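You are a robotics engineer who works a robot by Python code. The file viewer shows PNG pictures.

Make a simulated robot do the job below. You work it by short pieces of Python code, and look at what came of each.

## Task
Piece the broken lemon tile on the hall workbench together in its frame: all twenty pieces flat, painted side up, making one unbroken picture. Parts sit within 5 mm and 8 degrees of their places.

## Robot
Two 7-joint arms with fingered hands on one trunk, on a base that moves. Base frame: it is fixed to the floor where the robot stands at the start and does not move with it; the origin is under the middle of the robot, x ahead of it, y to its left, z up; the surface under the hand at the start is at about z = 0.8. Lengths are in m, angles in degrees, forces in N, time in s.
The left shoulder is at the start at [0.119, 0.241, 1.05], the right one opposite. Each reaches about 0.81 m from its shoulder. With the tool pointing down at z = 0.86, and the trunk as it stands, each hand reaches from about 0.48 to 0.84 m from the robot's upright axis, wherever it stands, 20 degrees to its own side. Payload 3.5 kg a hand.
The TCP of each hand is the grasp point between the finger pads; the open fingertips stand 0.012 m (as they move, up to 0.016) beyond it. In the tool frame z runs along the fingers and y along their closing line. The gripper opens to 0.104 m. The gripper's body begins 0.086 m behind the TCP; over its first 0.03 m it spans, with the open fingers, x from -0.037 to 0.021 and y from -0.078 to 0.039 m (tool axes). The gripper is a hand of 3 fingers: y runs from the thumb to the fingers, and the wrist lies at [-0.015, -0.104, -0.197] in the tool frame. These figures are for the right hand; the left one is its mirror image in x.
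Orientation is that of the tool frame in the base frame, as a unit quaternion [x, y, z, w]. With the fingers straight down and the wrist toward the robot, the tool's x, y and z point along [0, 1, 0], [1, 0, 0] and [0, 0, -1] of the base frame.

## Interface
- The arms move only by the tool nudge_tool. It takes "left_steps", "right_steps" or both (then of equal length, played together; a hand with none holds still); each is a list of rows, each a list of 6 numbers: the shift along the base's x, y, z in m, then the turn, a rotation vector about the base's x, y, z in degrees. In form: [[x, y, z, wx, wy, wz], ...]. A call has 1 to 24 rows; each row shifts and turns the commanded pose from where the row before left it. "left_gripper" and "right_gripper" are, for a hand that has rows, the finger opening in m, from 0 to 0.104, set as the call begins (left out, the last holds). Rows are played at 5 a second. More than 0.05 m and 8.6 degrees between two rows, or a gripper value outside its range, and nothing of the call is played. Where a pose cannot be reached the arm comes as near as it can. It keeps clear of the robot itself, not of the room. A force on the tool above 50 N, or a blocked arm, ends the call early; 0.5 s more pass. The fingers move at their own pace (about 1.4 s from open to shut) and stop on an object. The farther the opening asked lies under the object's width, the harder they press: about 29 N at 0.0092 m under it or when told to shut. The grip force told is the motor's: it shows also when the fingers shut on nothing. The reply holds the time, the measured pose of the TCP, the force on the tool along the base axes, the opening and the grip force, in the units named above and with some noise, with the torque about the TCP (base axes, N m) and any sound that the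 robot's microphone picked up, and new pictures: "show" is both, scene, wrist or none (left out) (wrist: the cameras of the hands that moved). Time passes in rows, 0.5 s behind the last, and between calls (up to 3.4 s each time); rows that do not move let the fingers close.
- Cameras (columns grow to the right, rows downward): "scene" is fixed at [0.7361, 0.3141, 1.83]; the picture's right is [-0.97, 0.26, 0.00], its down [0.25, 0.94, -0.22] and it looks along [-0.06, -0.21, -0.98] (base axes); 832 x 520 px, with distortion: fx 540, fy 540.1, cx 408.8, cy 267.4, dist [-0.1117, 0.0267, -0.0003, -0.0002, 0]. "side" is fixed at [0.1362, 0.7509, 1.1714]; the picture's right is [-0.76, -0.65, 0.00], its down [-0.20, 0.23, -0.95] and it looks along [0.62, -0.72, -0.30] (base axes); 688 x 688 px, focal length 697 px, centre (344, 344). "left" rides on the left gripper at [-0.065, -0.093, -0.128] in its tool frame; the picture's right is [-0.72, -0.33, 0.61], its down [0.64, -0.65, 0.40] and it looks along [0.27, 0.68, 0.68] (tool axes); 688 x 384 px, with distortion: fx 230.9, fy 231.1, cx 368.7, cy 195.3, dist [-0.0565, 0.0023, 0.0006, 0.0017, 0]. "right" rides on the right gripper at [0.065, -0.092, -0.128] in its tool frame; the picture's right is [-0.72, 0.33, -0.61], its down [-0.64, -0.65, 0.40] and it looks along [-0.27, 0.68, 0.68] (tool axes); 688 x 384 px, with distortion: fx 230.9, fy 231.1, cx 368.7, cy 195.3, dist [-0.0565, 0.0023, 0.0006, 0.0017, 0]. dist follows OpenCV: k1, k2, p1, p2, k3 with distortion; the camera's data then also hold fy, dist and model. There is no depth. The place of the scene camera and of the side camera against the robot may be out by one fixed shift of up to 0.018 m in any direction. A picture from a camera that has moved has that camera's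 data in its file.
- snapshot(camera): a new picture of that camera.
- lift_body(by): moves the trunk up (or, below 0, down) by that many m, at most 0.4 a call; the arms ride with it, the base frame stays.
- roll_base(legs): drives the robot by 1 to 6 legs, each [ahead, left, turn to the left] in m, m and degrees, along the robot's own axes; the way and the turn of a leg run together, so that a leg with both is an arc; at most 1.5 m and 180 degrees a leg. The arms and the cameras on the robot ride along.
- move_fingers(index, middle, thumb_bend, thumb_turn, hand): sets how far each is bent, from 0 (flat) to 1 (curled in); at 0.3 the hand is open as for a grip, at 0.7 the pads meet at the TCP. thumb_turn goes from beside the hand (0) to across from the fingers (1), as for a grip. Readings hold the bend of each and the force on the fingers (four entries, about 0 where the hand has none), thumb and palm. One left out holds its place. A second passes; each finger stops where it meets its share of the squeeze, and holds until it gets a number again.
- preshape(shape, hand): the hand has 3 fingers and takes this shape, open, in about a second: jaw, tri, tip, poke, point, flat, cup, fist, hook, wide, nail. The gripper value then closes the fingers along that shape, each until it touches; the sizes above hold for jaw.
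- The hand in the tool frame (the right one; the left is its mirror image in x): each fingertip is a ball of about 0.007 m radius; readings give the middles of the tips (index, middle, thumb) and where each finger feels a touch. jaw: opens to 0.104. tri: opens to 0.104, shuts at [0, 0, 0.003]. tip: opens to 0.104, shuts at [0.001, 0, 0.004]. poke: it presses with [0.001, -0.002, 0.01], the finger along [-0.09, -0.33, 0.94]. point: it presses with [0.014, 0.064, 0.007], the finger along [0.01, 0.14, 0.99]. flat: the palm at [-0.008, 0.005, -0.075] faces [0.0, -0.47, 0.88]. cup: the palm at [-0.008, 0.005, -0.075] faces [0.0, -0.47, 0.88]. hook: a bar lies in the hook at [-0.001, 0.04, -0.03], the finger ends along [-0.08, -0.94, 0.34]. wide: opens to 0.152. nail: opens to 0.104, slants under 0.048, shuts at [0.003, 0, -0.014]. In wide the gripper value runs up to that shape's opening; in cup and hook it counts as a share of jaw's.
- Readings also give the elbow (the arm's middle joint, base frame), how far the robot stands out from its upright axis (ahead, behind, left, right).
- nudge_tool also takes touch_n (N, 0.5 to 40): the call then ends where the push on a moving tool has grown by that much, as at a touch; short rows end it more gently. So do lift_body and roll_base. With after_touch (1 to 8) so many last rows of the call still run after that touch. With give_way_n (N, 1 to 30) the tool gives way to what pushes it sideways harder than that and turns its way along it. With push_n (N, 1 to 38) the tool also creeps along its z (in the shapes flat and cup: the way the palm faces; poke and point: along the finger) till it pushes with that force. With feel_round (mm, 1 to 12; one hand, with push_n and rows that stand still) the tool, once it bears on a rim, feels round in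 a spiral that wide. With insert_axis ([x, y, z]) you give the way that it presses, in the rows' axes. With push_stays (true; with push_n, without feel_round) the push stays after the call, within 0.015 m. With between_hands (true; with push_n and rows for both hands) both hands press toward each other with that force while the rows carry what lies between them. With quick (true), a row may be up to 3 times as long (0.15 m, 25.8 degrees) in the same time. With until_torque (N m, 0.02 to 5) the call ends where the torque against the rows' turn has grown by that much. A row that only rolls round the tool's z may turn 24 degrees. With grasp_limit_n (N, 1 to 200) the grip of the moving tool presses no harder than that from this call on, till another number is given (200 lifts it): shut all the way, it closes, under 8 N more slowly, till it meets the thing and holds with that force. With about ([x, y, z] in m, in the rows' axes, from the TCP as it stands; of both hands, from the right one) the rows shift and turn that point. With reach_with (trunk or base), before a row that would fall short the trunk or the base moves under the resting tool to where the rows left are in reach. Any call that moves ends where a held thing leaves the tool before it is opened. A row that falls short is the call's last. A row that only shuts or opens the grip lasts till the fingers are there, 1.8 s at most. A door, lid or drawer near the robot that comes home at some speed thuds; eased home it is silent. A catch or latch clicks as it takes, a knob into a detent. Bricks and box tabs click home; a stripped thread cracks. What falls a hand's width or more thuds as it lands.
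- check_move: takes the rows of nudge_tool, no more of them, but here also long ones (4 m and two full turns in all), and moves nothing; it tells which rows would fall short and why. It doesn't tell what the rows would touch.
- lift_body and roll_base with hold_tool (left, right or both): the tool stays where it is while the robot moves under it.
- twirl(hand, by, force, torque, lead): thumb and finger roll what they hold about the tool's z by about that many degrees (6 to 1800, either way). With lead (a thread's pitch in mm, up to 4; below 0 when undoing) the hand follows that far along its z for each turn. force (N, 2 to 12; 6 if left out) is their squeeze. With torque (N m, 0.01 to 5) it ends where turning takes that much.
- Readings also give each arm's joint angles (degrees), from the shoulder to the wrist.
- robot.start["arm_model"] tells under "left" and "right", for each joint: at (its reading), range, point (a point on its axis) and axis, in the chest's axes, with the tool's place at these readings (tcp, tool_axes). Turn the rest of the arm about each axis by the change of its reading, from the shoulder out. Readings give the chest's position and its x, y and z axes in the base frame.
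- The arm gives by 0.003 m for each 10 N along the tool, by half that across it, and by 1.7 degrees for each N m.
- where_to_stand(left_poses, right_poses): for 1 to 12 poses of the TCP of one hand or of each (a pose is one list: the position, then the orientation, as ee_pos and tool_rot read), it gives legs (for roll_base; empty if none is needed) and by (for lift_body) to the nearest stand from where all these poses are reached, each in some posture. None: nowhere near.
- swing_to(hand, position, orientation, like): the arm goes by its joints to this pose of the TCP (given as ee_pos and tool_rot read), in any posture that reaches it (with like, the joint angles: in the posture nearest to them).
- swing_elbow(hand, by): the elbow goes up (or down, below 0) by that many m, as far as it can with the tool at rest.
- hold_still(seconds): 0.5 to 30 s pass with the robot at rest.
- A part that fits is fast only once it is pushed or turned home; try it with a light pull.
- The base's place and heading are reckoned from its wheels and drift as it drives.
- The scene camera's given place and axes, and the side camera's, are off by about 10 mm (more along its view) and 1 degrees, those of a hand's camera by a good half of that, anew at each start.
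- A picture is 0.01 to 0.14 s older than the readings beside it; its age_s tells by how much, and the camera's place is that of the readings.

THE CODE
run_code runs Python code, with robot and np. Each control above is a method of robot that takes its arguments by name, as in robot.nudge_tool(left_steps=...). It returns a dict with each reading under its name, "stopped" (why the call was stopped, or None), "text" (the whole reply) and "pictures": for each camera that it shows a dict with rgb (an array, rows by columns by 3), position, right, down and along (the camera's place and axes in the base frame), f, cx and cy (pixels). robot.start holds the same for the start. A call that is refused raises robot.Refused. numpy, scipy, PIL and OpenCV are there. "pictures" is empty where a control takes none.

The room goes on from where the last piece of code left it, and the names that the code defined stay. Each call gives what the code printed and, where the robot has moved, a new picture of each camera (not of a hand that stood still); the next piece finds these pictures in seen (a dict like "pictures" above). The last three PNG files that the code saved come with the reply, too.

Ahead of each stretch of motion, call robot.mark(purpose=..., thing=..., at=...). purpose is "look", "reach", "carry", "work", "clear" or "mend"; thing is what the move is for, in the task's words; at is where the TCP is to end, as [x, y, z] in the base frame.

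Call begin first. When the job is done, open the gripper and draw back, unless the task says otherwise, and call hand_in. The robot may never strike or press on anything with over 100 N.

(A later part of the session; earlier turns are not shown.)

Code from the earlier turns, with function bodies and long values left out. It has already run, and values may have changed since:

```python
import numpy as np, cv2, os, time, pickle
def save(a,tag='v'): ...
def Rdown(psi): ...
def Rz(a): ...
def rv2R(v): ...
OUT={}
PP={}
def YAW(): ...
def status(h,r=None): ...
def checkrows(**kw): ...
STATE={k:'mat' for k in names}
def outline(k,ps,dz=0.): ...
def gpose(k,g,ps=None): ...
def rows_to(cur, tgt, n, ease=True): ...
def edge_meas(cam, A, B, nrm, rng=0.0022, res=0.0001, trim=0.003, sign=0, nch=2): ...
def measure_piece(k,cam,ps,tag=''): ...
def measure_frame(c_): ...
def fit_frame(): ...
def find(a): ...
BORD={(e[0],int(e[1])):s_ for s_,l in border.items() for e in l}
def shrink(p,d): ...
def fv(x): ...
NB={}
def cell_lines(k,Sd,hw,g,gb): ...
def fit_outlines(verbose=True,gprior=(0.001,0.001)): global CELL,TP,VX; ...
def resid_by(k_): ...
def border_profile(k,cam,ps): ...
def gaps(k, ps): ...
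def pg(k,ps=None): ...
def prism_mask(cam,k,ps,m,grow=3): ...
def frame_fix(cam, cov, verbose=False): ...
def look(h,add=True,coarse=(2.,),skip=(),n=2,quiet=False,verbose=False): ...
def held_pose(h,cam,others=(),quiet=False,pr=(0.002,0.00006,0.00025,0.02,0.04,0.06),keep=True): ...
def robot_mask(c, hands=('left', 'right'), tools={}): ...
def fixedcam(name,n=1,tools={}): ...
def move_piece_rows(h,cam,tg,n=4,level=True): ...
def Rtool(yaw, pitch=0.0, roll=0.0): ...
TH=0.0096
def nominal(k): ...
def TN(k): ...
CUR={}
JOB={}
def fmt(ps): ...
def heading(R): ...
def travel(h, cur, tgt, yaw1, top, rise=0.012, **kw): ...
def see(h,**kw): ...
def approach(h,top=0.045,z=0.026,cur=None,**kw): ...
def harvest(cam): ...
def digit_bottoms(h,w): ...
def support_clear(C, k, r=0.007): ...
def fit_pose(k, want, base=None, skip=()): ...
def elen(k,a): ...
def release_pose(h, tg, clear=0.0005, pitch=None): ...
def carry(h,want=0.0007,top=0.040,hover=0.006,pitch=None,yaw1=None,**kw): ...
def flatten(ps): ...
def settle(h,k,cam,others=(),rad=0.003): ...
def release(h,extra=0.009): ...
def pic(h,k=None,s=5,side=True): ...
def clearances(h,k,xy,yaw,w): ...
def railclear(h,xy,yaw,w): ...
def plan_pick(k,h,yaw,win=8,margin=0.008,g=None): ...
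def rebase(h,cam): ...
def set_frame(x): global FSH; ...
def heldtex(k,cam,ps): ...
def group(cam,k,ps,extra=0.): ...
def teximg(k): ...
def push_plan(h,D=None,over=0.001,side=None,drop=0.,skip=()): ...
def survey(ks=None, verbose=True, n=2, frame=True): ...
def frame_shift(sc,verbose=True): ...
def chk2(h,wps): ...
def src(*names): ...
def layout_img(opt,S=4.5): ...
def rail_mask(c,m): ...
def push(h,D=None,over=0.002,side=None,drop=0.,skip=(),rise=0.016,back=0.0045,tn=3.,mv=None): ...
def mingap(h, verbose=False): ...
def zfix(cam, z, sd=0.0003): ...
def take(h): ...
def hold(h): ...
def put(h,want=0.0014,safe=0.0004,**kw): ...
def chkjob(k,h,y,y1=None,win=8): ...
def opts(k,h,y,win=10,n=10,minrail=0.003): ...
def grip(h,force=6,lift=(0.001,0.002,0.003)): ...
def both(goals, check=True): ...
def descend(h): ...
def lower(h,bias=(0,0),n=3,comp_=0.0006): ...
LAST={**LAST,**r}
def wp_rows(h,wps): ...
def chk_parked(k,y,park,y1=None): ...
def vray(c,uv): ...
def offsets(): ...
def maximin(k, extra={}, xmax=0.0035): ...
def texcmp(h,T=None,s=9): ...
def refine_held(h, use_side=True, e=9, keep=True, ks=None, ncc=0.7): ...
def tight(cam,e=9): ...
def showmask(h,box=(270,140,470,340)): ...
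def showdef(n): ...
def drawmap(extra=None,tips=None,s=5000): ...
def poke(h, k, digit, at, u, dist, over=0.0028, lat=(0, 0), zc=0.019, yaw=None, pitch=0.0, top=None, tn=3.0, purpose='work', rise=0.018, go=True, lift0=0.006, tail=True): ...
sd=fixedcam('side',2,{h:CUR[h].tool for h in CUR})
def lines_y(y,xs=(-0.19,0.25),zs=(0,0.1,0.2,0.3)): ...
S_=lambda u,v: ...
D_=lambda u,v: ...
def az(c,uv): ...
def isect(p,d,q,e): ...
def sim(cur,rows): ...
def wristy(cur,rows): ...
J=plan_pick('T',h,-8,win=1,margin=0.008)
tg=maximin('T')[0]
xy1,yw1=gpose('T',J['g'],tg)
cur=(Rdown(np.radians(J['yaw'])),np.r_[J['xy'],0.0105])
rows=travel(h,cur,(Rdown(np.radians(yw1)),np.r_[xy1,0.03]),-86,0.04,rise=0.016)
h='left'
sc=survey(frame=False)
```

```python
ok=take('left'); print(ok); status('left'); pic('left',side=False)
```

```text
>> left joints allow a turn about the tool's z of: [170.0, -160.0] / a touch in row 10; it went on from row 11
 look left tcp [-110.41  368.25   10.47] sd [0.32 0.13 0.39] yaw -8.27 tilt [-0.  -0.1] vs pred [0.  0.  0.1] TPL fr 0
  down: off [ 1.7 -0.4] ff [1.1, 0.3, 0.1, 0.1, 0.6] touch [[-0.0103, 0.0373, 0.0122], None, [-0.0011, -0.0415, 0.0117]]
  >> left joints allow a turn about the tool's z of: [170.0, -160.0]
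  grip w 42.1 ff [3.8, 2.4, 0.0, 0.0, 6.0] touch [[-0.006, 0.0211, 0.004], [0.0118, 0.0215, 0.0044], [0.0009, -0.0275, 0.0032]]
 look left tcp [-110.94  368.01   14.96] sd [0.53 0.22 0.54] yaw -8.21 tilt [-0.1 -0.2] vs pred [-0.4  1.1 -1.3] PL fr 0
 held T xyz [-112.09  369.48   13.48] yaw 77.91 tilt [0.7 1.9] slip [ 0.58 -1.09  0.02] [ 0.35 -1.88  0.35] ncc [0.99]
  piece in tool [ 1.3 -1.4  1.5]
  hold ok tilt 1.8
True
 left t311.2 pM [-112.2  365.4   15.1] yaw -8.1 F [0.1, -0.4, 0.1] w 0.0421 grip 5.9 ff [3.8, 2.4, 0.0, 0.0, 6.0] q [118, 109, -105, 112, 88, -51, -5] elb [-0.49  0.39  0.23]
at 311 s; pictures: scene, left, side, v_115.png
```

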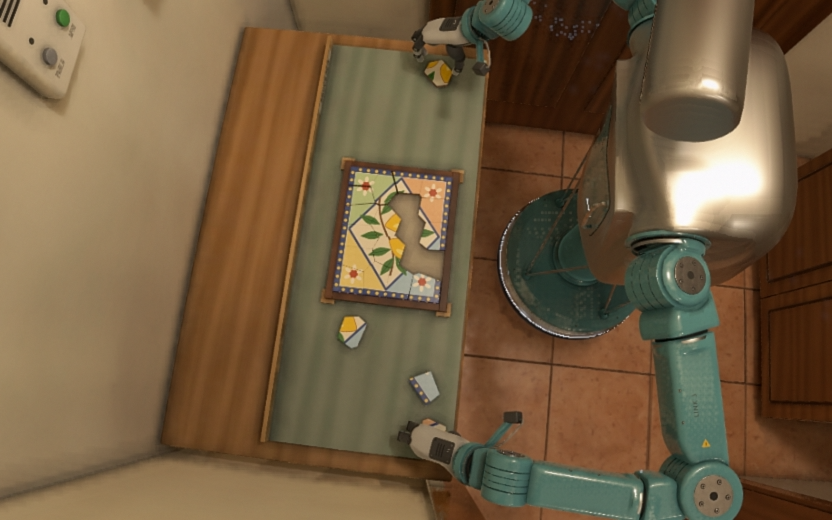

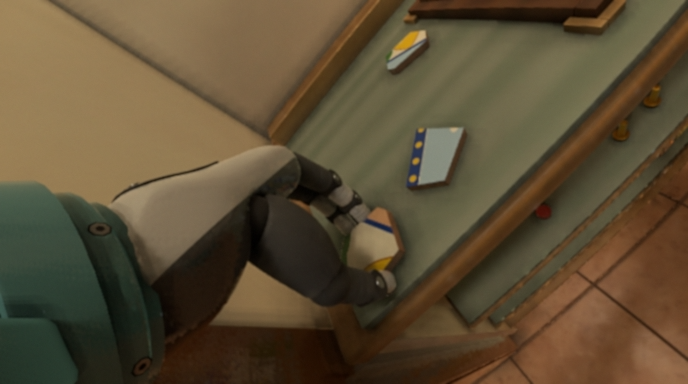

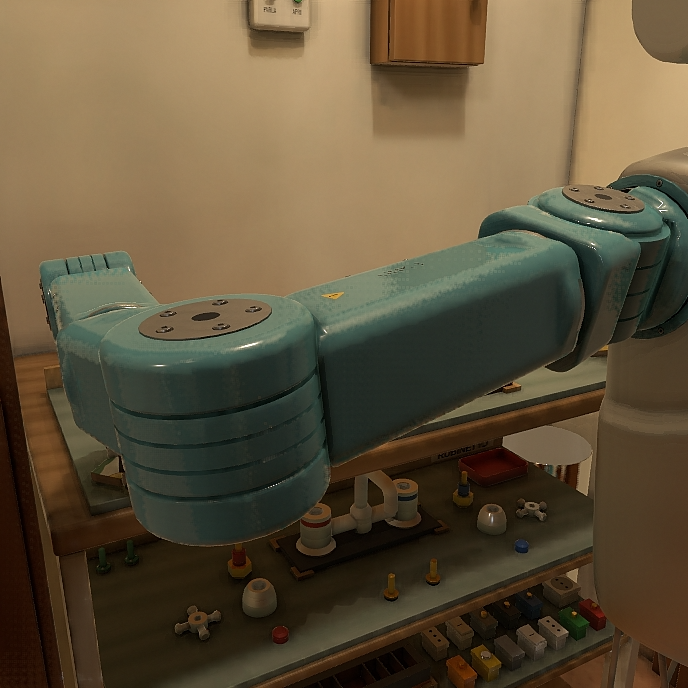

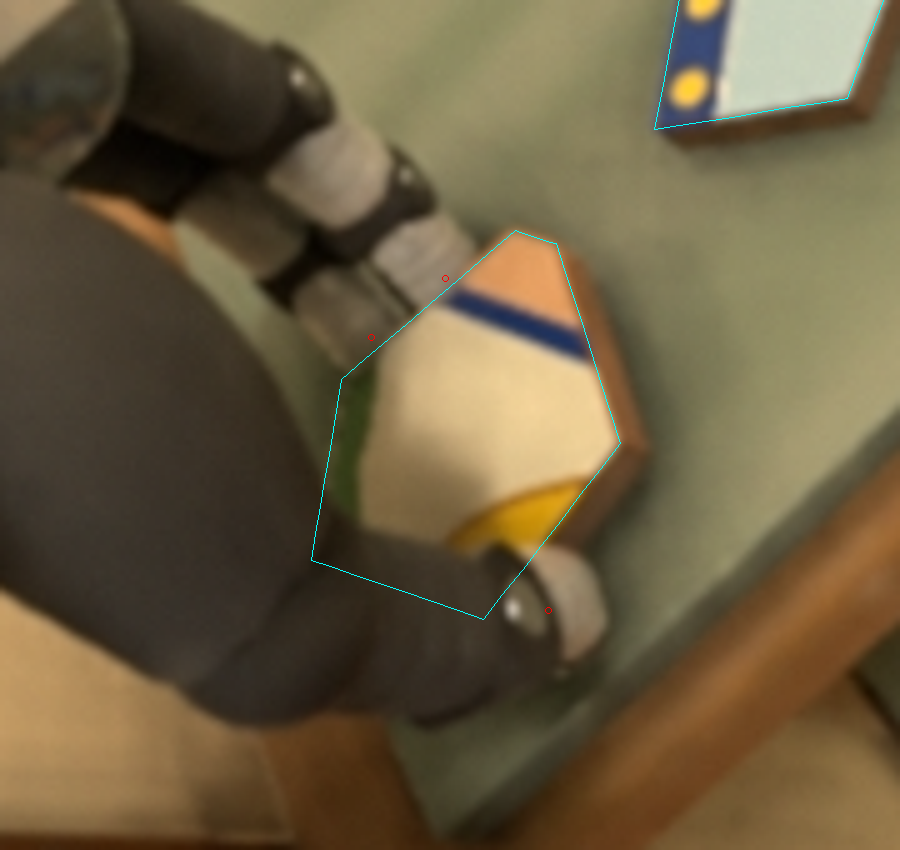

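```python
want={'E':0.0010,'N':0.0018,'Q':0.0019,'R':0.0012,'O':0.002,'*':0.0013}
pg('T',fit_pose('T',want))
cam=carry('left',want=want,yaw1=-86,hover=0.0075)
status('left'); refine_held('left',False); pic('left')
```

```text
gaps T {'R': [1.18, 1.2], 'O': [2.05, 2.1], 'E': [0.7, 1.27], 'N': [2.0, 1.61], 'Q': [2.0, 1.81]}
  gaps T {'R': [1.18, 1.2], 'O': [2.05, 2.1], 'E': [0.7, 1.27], 'N': [2.0, 1.61], 'Q': [2.0, 1.81]}
  release at xyz [-16.1  -59.37  25.51] yaw -0.13 tilt [-0.3  5.2] pitch 5.3 digit clearance [0.5 1.  4.3] end yaw -86
  >> left joints allow a turn about the tool's z of: [150.0, -20.0]
  w 42.7 ff [3.6, 2.9, 0.1, 0.1, 6.3] touch [[-0.007, 0.02, 0.0042], [0.011, 0.0212, 0.0038], [0.0013, -0.0271, 0.0034]]
 look left tcp [-18.39 -62.08  34.58] sd [0.08 0.16 0.29] yaw -85.86 tilt [ 2.1 -5.3] vs pred [-0.8  0.   0.6] DEO fr 0
 held T xyz [-16.71 -60.75  32.91] yaw 0.14 tilt [-2.7  5.4] slip [ 0.43 -0.01  0.12] [-0.49  2.32  0.22] ncc [0.99]
  gaps T {'R': [-0.55, -0.73], 'O': [0.66, 0.66], 'E': [0.58, 0.98], 'N': [3.69, 3.12], 'Q': [1.49, 1.15]}
 left t314.4 pM [-19.  -61.7  35.1] yaw -85.8 F [-1.0, -0.1, -0.8] w 0.0427 grip 6.0 ff [3.6, 2.9, 0.1, 0.1, 6.3] q [109, 44, -99, 103, 114, -45, -39] elb [-0.19  0.28  0.26]
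 refined T xyz [-16.9  -60.55  32.68] yaw 0.35 tilt [-2.7  5.1] tool shift [-0.02  0.07  0.13] dT [-0.17 -0.18  0.34] [ 0.25 -0.01 -0.2 ] D0.88/2151 E0.81/2444 G0.87/2100 N0.90/1786 O0.90/2445 S0.80/693 held0.85/1612
  gaps T {'R': [-0.25, -0.58], 'O': [0.66, 0.63], 'E': [0.43, 0.71], 'N': [3.71, 3.0], 'Q': [1.85, 1.4]}
at 314 s; pictures: scene, left, side, v_116.png
```

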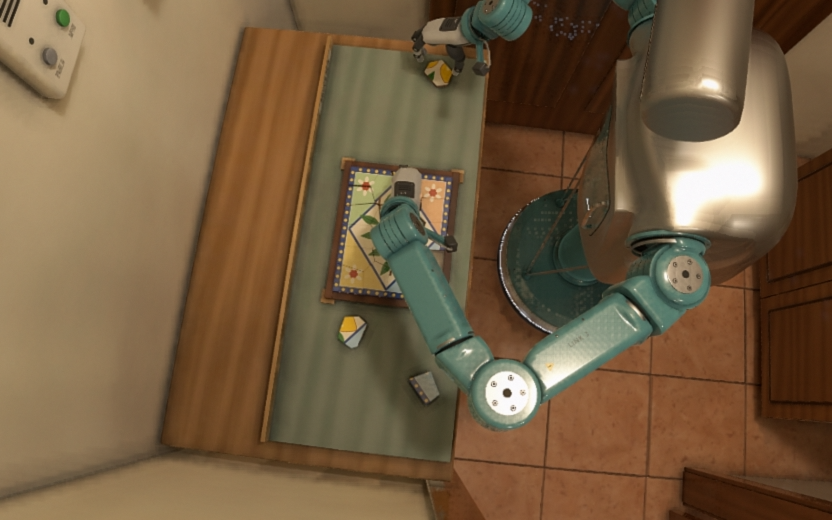

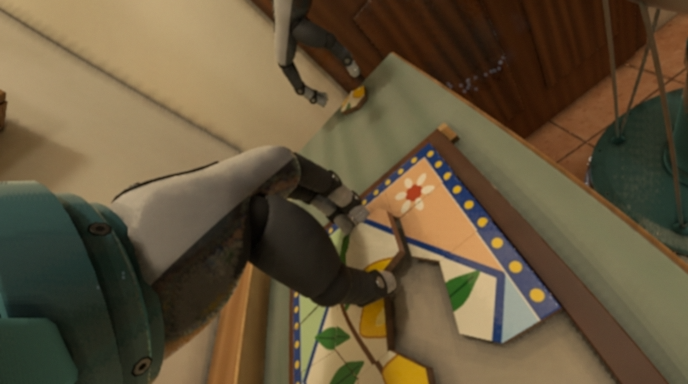

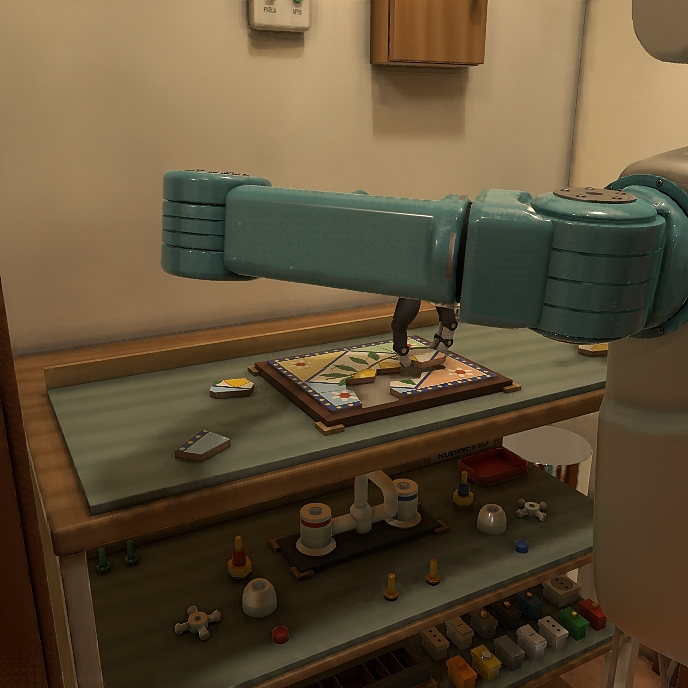

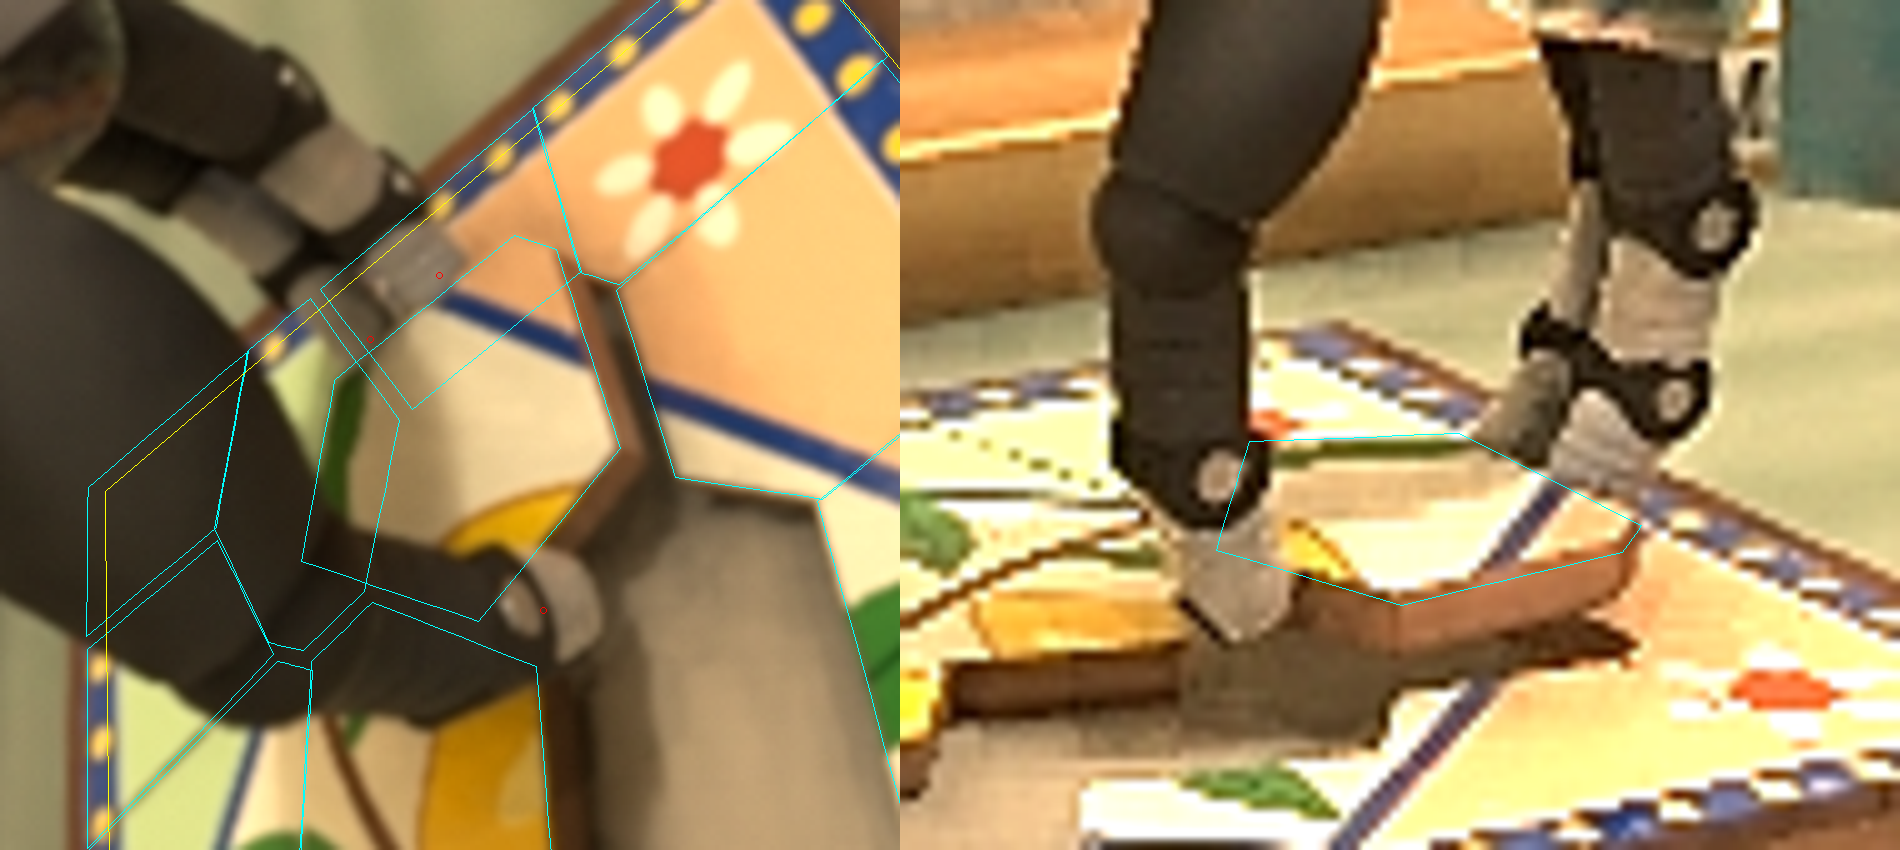

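```python
JOB['left']['want']={'E':0.0012,'N':0.0016,'Q':0.0017,'R':0.0013,'O':0.002,'*':0.0013}
cam=lower('left'); refine_held('left',False); print(mingap('left',True), LAST['stopped']); print((outline('T',PP['T'],-TH)[:,2]*1e3).round(1)); pic('left')
```

```text
>> left joints allow a turn about the tool's z of: [150.0, -20.0]
 look left tcp [-17.57 -61.04  26.88] sd [0.06 0.1  0.13] yaw -86.14 tilt [-0.1 -5.5] vs pred [-0.1 -0.3  0.3] DEOG fr 0
  lower cmd [ 0.73  1.2  -7.73] got [ 0.84  0.97 -7.83] err [-0.2  -0.74 -0.1 ] F [0.3, 0.6, -1.1] ff [3.5, 2.8, 0.1, 0.0, 6.3]
 held T xyz [-16.09 -59.59  24.81] yaw 0.05 tilt [-0.8  5.5] slip [ 0.03  0.   -0.02] [-0.19  0.42 -0.07] ncc [0.99]
  gaps T {'R': [0.55, 0.44], 'O': [1.71, 1.73], 'E': [0.91, 1.36], 'N': [2.51, 2.0], 'Q': [1.65, 1.36]}
 refined T xyz [-16.1  -59.61  24.66] yaw 0.16 tilt [-0.9  5.3] tool shift [-0.    0.02  0.03] dT [-0.    0.02  0.18] [ 0.25  0.11 -0.1 ] D0.88/2151 E0.81/2421 G0.86/2093 N0.90/1653 O0.90/2444 S0.87/784 held0.86/1641
  gaps T {'R': [0.59, 0.4], 'O': [1.72, 1.73], 'E': [0.95, 1.34], 'N': [2.53, 1.95], 'Q': [1.68, 1.34]}
  open edges {'R': np.float64(0.4), 'O': np.float64(1.72), 'E': 9.0, 'N': 9.0, 'Q': np.float64(1.34)}
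0.0003966667840538396 None
[17.5 16.9 16.2 13.  12.6 15.3 17.5]
at 316 s; pictures: scene, left, side, v_117.png
```

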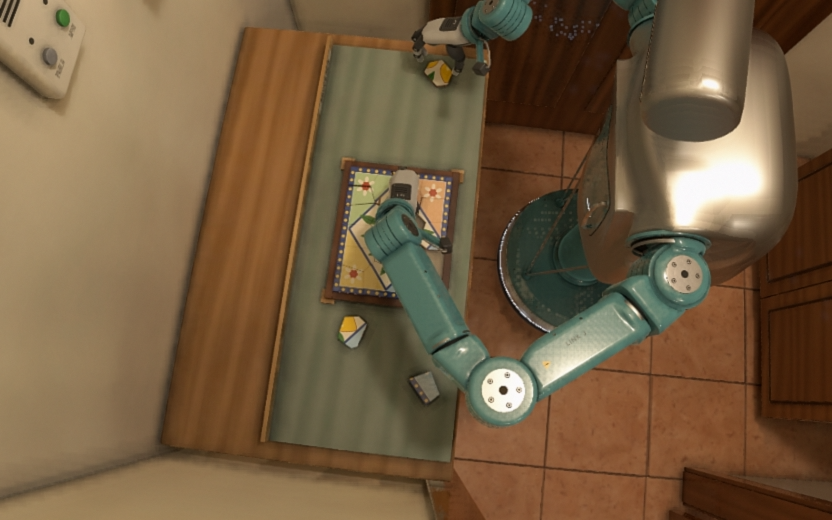

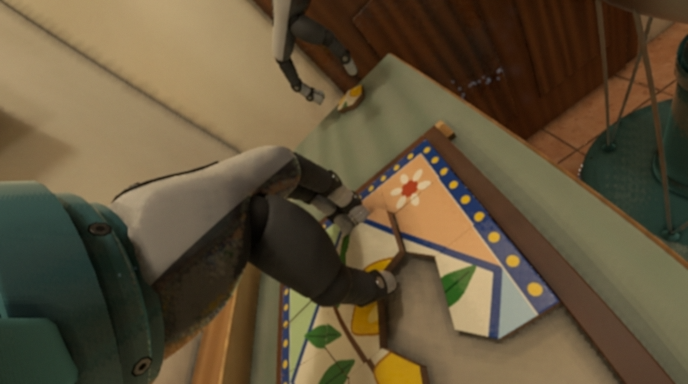

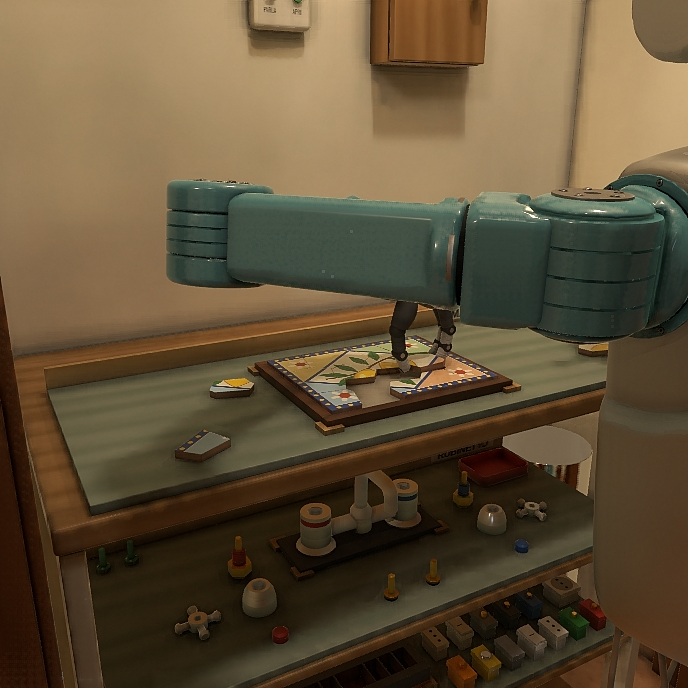

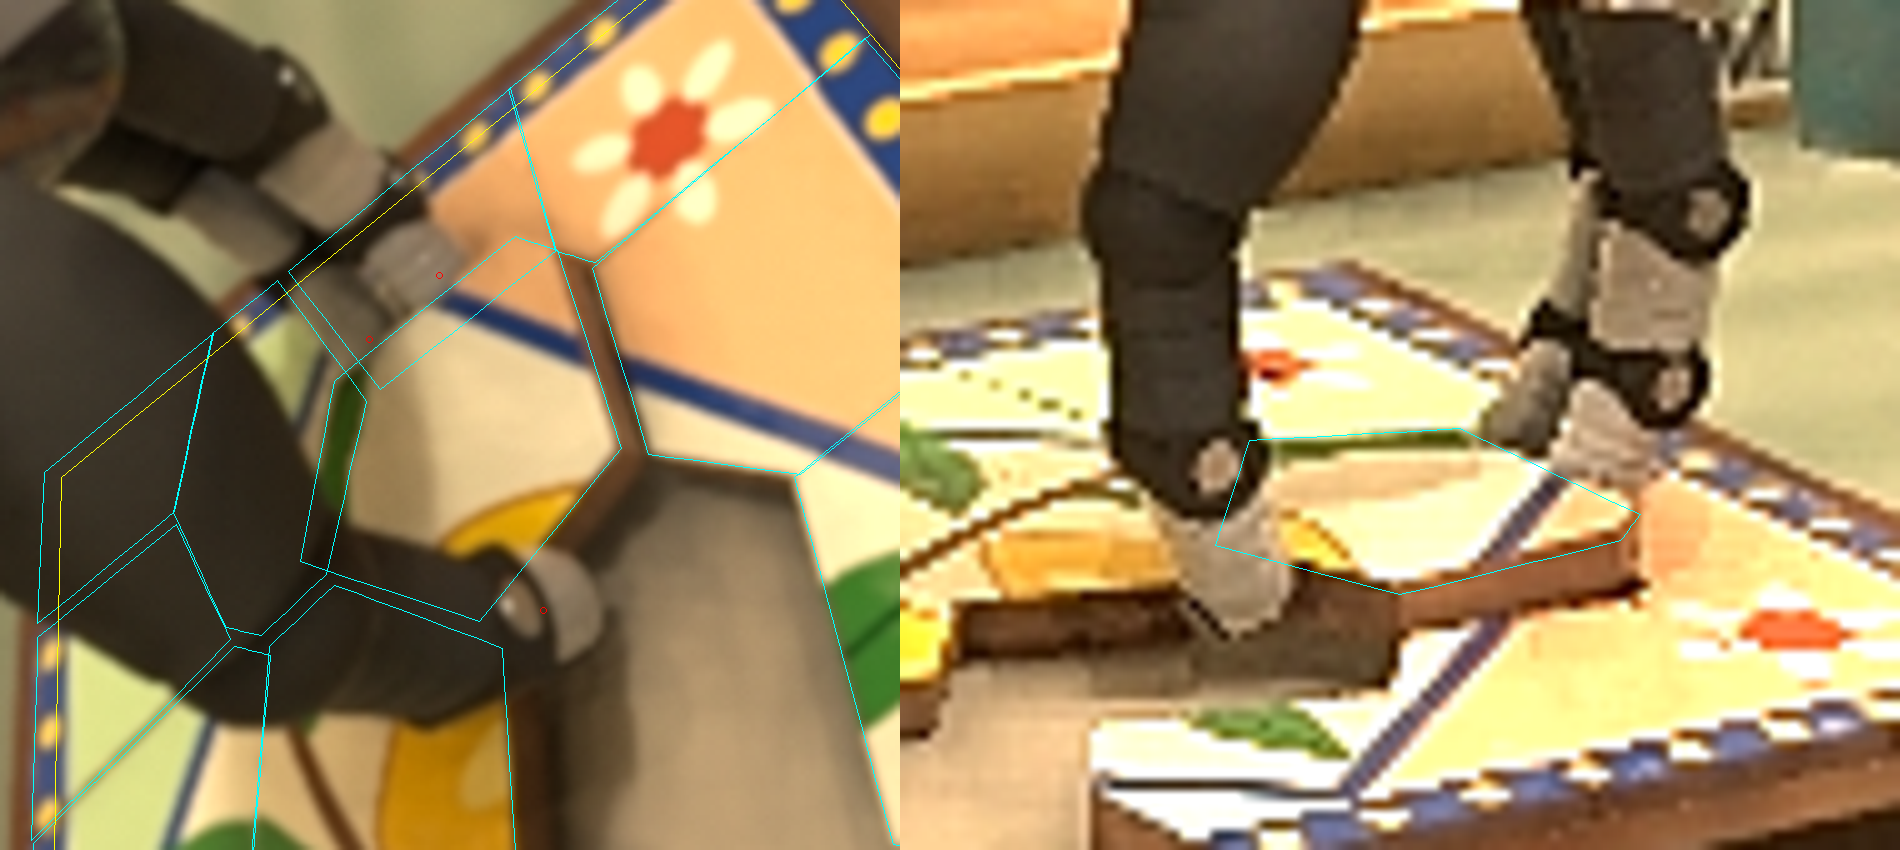

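```python
JOB['left']['want']={'E':0.0011,'N':0.0016,'Q':0.0018,'R':0.0014,'O':0.002,'*':0.0013}
cam=lower('left'); refine_held('left',False); m=mingap('left',True); print((outline('T',PP['T'],-TH)[:,2]*1e3).round(1))
if m>0.0008 and not LAST['stopped']:
    release('left')
pic('left')
```

```text
>> left joints allow a turn about the tool's z of: [150.0, -20.0]
 look left tcp [-16.81 -59.91  27.18] sd [0.07 0.17 0.29] yaw -86.56 tilt [-0.7 -5.6] vs pred [-0.1  0.2 -0.4] DEO fr 0
  lower cmd [0.05 0.43 0.1 ] got [0.76 1.11 0.26] err [0.65 0.25 0.16] F [0.4, 0.4, -0.8] ff [3.5, 2.9, 0.0, 0.0, 6.2]
 held T xyz [-15.34 -58.52  24.92] yaw -0.30 tilt [-0.4  5.4] slip [ 0.    0.   -0.02] [-0.    0.04  0.  ] ncc [1.0]
  gaps T {'R': [1.5, 1.64], 'O': [2.91, 2.98], 'E': [1.4, 2.07], 'N': [1.13, 0.85], 'Q': [1.47, 1.36]}
 refined T xyz [-15.32 -58.58  24.76] yaw -0.26 tilt [-0.6  5.2] tool shift [ 0.    0.02 -0.01] dT [0.02 0.07 0.16] [ 0.17  0.18 -0.01] D0.88/2151 E0.81/2443 G0.86/2075 N0.89/1606 O0.91/2448 S0.88/757 held0.86/1656
  gaps T {'R': [1.47, 1.58], 'O': [2.91, 2.98], 'E': [1.46, 2.11], 'N': [1.15, 0.85], 'Q': [1.42, 1.29]}
  open edges {'R': np.float64(1.47), 'O': np.float64(2.91), 'E': np.float64(1.46), 'N': 9.0, 'Q': np.float64(1.29)}
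[17.4 17.1 16.4 13.3 12.7 15.2 17.4]
  >> left joints allow a turn about the tool's z of: [150.0, -20.0]
 look left tcp [-16.95 -60.13  27.26] sd [0.07 0.17 0.29] yaw -86.61 tilt [-0.6 -5.6] vs pred [-0.2  0.2 -0.4] DEO fr 0
  lies T xyz [-16.24 -58.24  17.1 ] yaw -2.26 tilt [0. 0.] ncc [0.92] | free xyz [-16.24 -58.28  17.05] yaw -2.24 tilt [-0.6 -0.3] [0.92]
  gaps T {'R': [1.64, 3.21], 'O': [2.45, 2.85], 'E': [-0.21, 1.65], 'N': [0.72, 1.75], 'Q': [1.94, 2.87]}
  drift [-0.97  0.78  0.  ] ff [0.0, 0.1, 0.0, 0.0, 0.0]
at 318 s; pictures: scene, left, side, v_118.png
```

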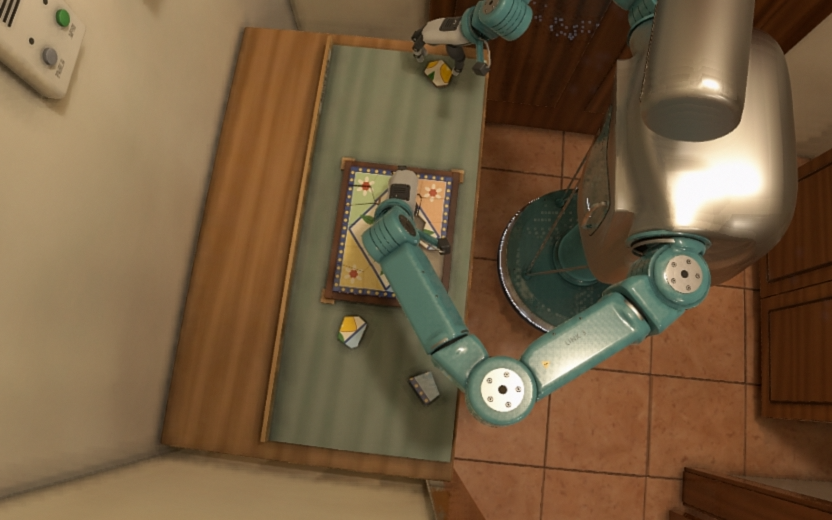

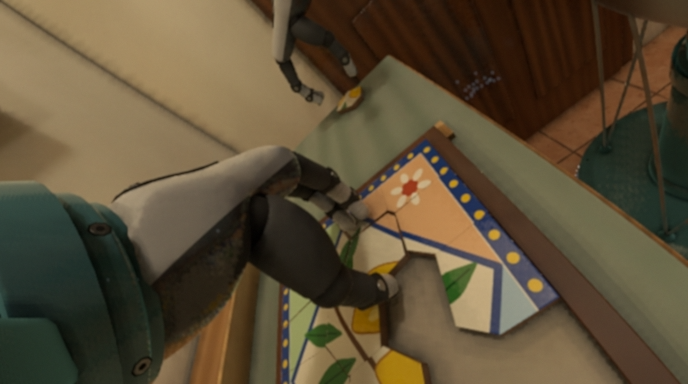

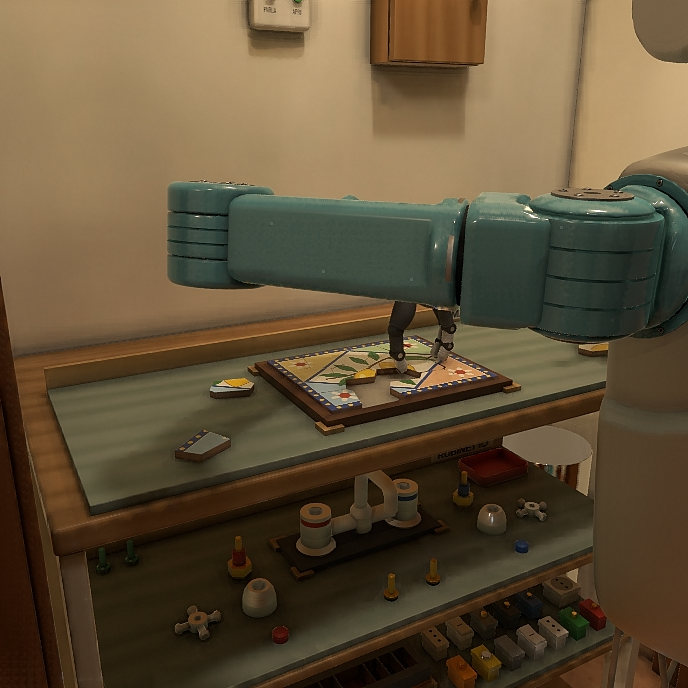

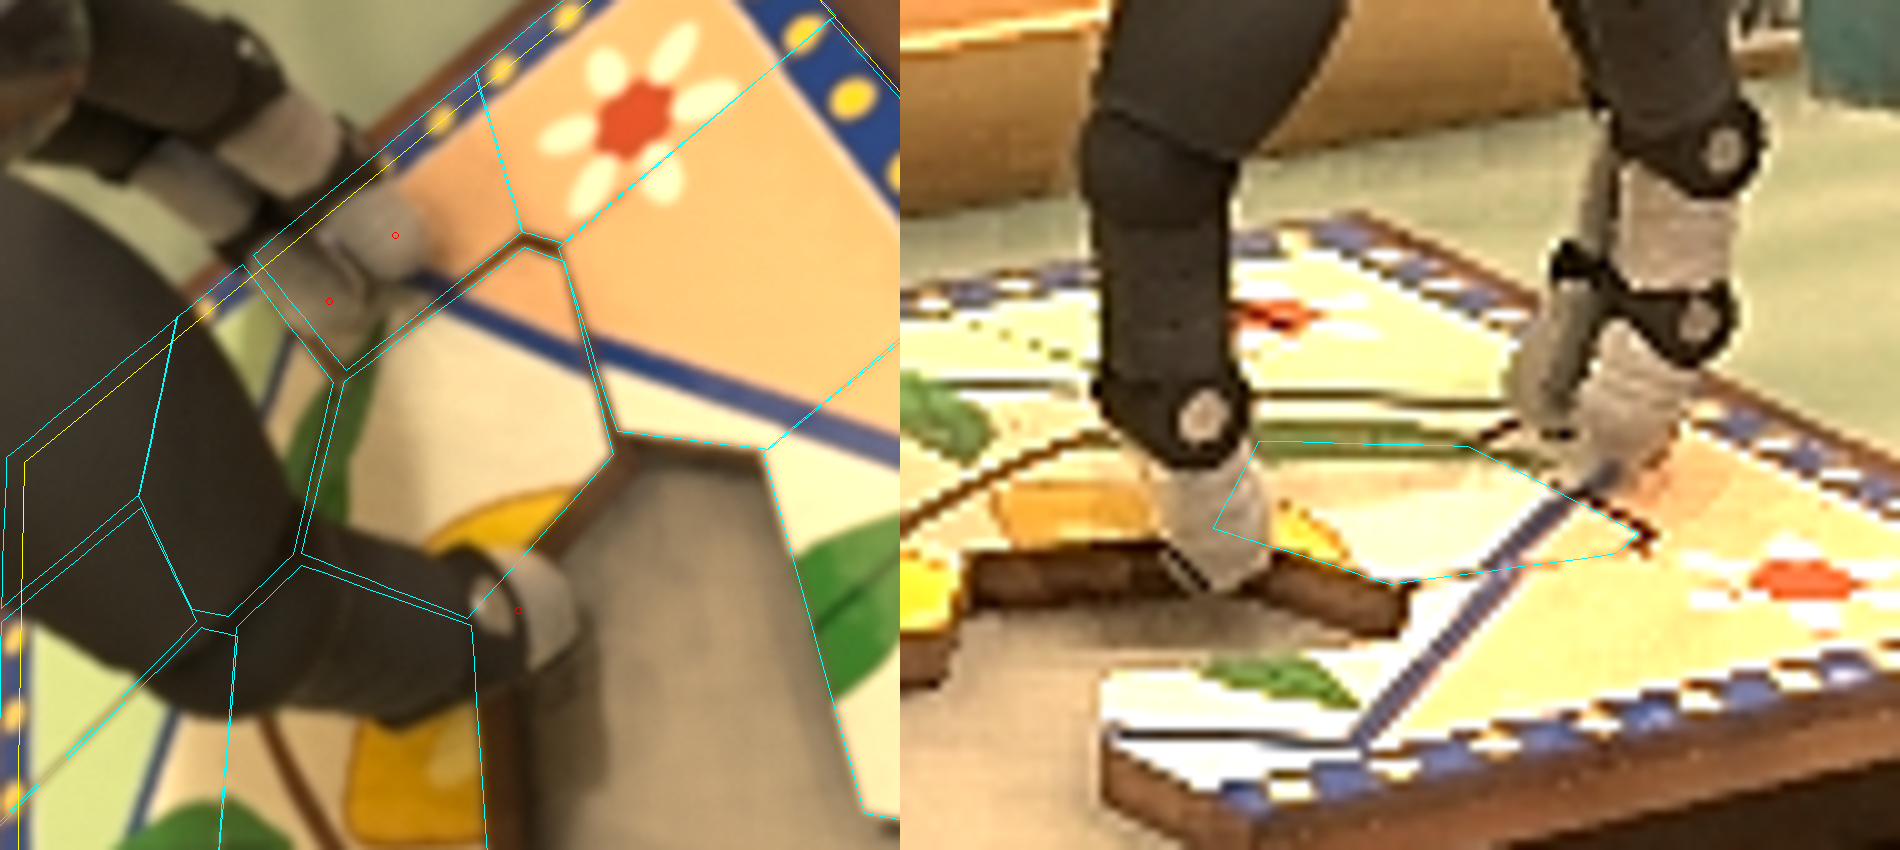

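```python
u,c,mv=push_plan('left',over=0.003); print(u,c,mv)
tg=fit_pose('T',0.0,base=PP['T']); pg('T',tg); print(fmt(tg),fmt(nominal('T')))
Rt,pt=CUR['left'].tool; tips=pt+np.array(LAST['left_fingertips'])@Rt.T; print(tips*1e3,[support_clear(t,'T')*1e3 for t in tips])
```

```text
push with thumb gap to it [1.4] tip z [26.9 25.1 20.1] need [ 0.74 -1.74] move [ 1.6 -4.7]
[ 0.05915011 -0.9982491 ] 0.0014267152148520132 [ 0.00161144 -0.00468846]
  gaps T {'R': [0.57, 0.57], 'O': [2.16, 2.21], 'E': [1.37, 1.92], 'N': [2.06, 1.65], 'Q': [1.19, 0.98]}
xyz [-15.5  -59.97  17.1 ] yaw -0.10 tilt [0. 0.] xyz [-17.05 -59.83  17.1 ] yaw 0.05 tilt [0. 0.]
[[-21.71007279 -92.35475423  26.85255892]
 [ -3.95907083 -91.47728608  25.05757171]
 [-19.37411533 -25.34212413  20.07091378]] [np.float64(2.752558924252947), np.float64(0.9575717069448646), np.float64(5.570913780942824)]
at 318 s; pictures: none, as the robot has not moved
```

```python
cam=push('left',over=0.003,tn=3.,mv=(0.0003,-0.0056),drop=0.); STATE['T']='set'; status('left')
print(maximin('B')[1:]); pg('B',maximin('B')[0]); pic('left')
```

```text
push with thumb gap to it [1.4] tip z [26.9 25.1 20.1] need [ 0.74 -1.74] move [ 1.6 -4.7]
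  >> left joints allow a turn about the tool's z of: [150.0, -30.0]
 look left tcp [-18.82 -61.93  42.46] sd [0.06 0.1  0.14] yaw -86.56 tilt [-0.6 -5.6] vs pred [-1.2 -1.1 -0.5] DEORG fr 0
  lies T xyz [-16.65 -60.01  17.1 ] yaw -0.26 tilt [0. 0.] ncc [0.93] | free xyz [-16.67 -60.09  17.03] yaw -0.24 tilt [-1.2 -0.8] [0.93]
  gaps T {'R': [0.52, 0.63], 'O': [1.21, 1.28], 'E': [0.17, 0.82], 'N': [2.81, 2.51], 'Q': [2.1, 1.98]}
  ff [0.1, 0.0, 0.0, 0.1, 0.1]
 left t320.5 pM [-19.3 -62.3  44. ] yaw -86.6 F [0.3, 0.2, -0.5] w 0.0506 grip 0.1 ff [0.1, 0.0, 0.0, 0.1, 0.1] q [108, 43, -97, 100, 118, -49, -41] elb [-0.19  0.28  0.26]
(np.float64(0.0003439308795270421), array([0.0006519 , 0.00079384, 0.00049775]))
  gaps B {'A': [1.66, 0.35], 'N': [1.55, 0.35], 'T': [1.59, 0.79], 'E': [1.91, 1.75], 'D': [0.35, 0.35]}
at 320 s; pictures: scene, left, side, v_119.png
```

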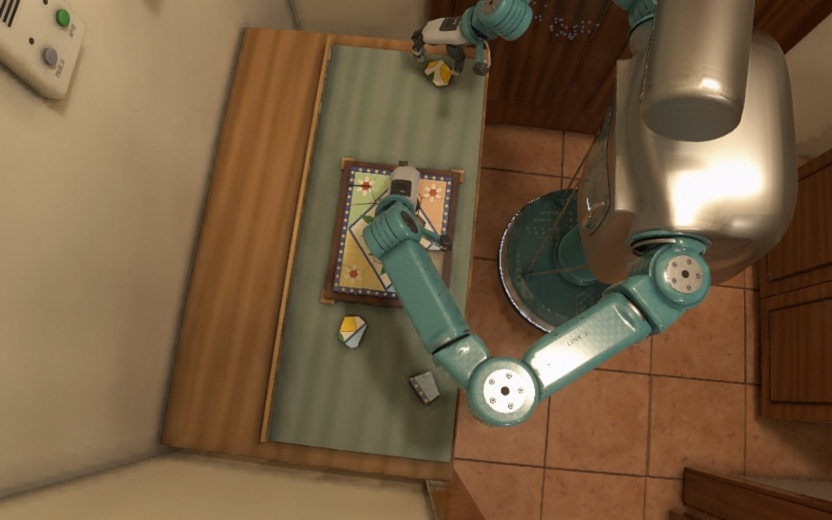

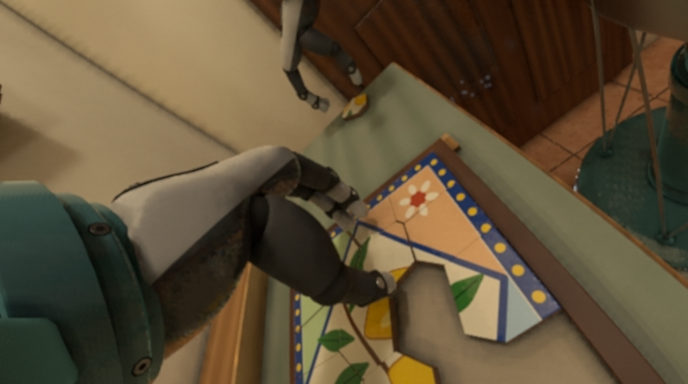

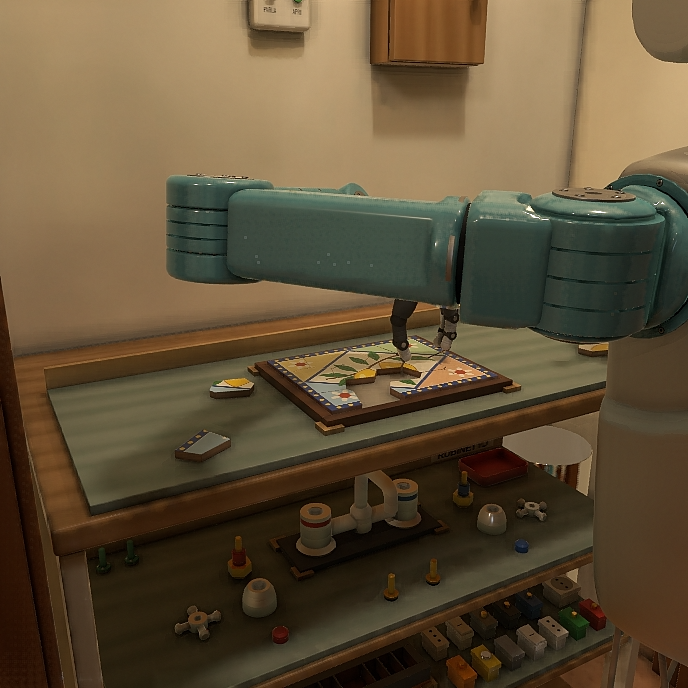

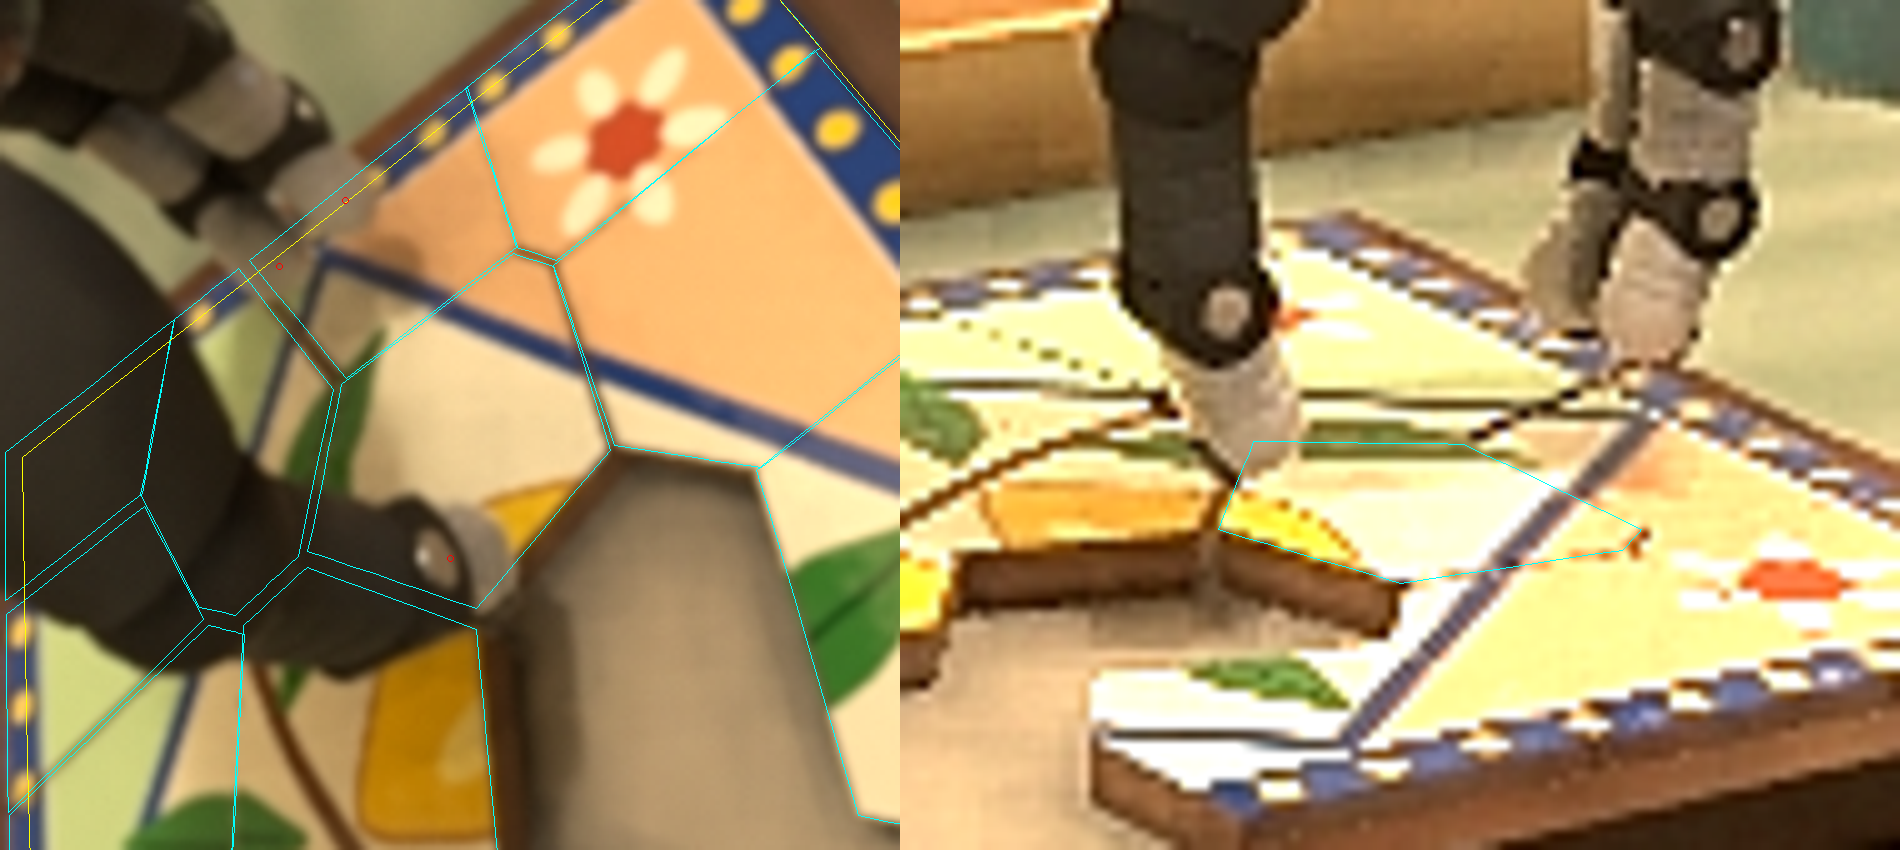

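```python
oD=outline('D',PP['D'])[:,:2]; print((oD*1e3).round(1).tolist(),[(i,BORD.get(('D',i)) or NB[('D',i)]) for i in range(len(OUT['D']))])
i=[i for i in range(len(OUT['D'])) if NB.get(('D',i))=='B'][0]; a,b=oD[i],oD[i+1]; 
if a[1]>b[1]: a,b=b,a
t=(b-a)/np.linalg.norm(b-a); n=np.array([-t[1],t[0]]); print(a,b,t,n,np.degrees(np.arctan2(-n[1],-n[0])))
at=a+t*0.0095
p,R,rows=poke('left','D',0,at,n,0.0022,pitch=-5,yaw=-11.5,zc=0.0185,go=False,top=0.044,lift0=0.)
print((rows*[1e3,1e3,1e3,1,1,1]).round(1)); print(checkrows(left_steps=rows))
save(drawmap({k:maximin(k)[0] for k in 'PLB'},p+np.array(LAST['left_fingertips'])@R.T))
```

```text
[[-100.5, 23.1], [-68.9, 26.0], [-50.6, 14.3], [-59.0, -27.2], [-99.3, -32.4], [-100.5, 23.1]] [(0, 'P'), (1, 'L'), (2, 'B'), (3, 'E'), (4, 'bottom')]
[-0.05898126 -0.027202  ] [-0.05056052  0.01431161] [0.19879445 0.98004121] [-0.98004121  0.19879445] -11.466470544045347
  poke: tcp [-76.3  -7.2  24.8] tips z [18.5 17.  25. ] digit clearance start [np.float64(4.0), np.float64(2.5), np.float64(5.5)] end [np.float64(4.0), np.float64(2.5), np.float64(5.6)]
  way 11 [16.9 17.7 17.4 17.1 16.8 16.6 16.3 15.8 15.7 15.4 15.1 14.9 14.6 15.9
 15.6 16.2 18.5 19.  15.9 12.6  7.6  2.6]
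[[-2.7  5.7  1.5  0.  -0.   6. ]
 [-3.5  7.4  0.   1.  -0.2  7.8]
 [-3.5  7.4  0.   1.1 -0.1  7.8]
 [-3.5  7.4  0.   1.1  0.1  7.8]
 [-3.5  7.4  0.   1.   0.2  7.8]
 [-3.5  7.4  0.   1.   0.3  7.8]
 [-3.5  7.4  0.   1.   0.5  7.8]
 [-3.5  7.4  0.   0.9  0.6  7.8]
 [-3.5  7.4  0.   0.8  0.7  7.8]
 [-2.6  5.6 -9.6  0.7  0.8  5.9]
 [-0.2  0.5 -9.4  0.7  0.8  0.6]]
(True, 'every row is in reach')
at 320 s; pictures: scene, side, v_120.png
```

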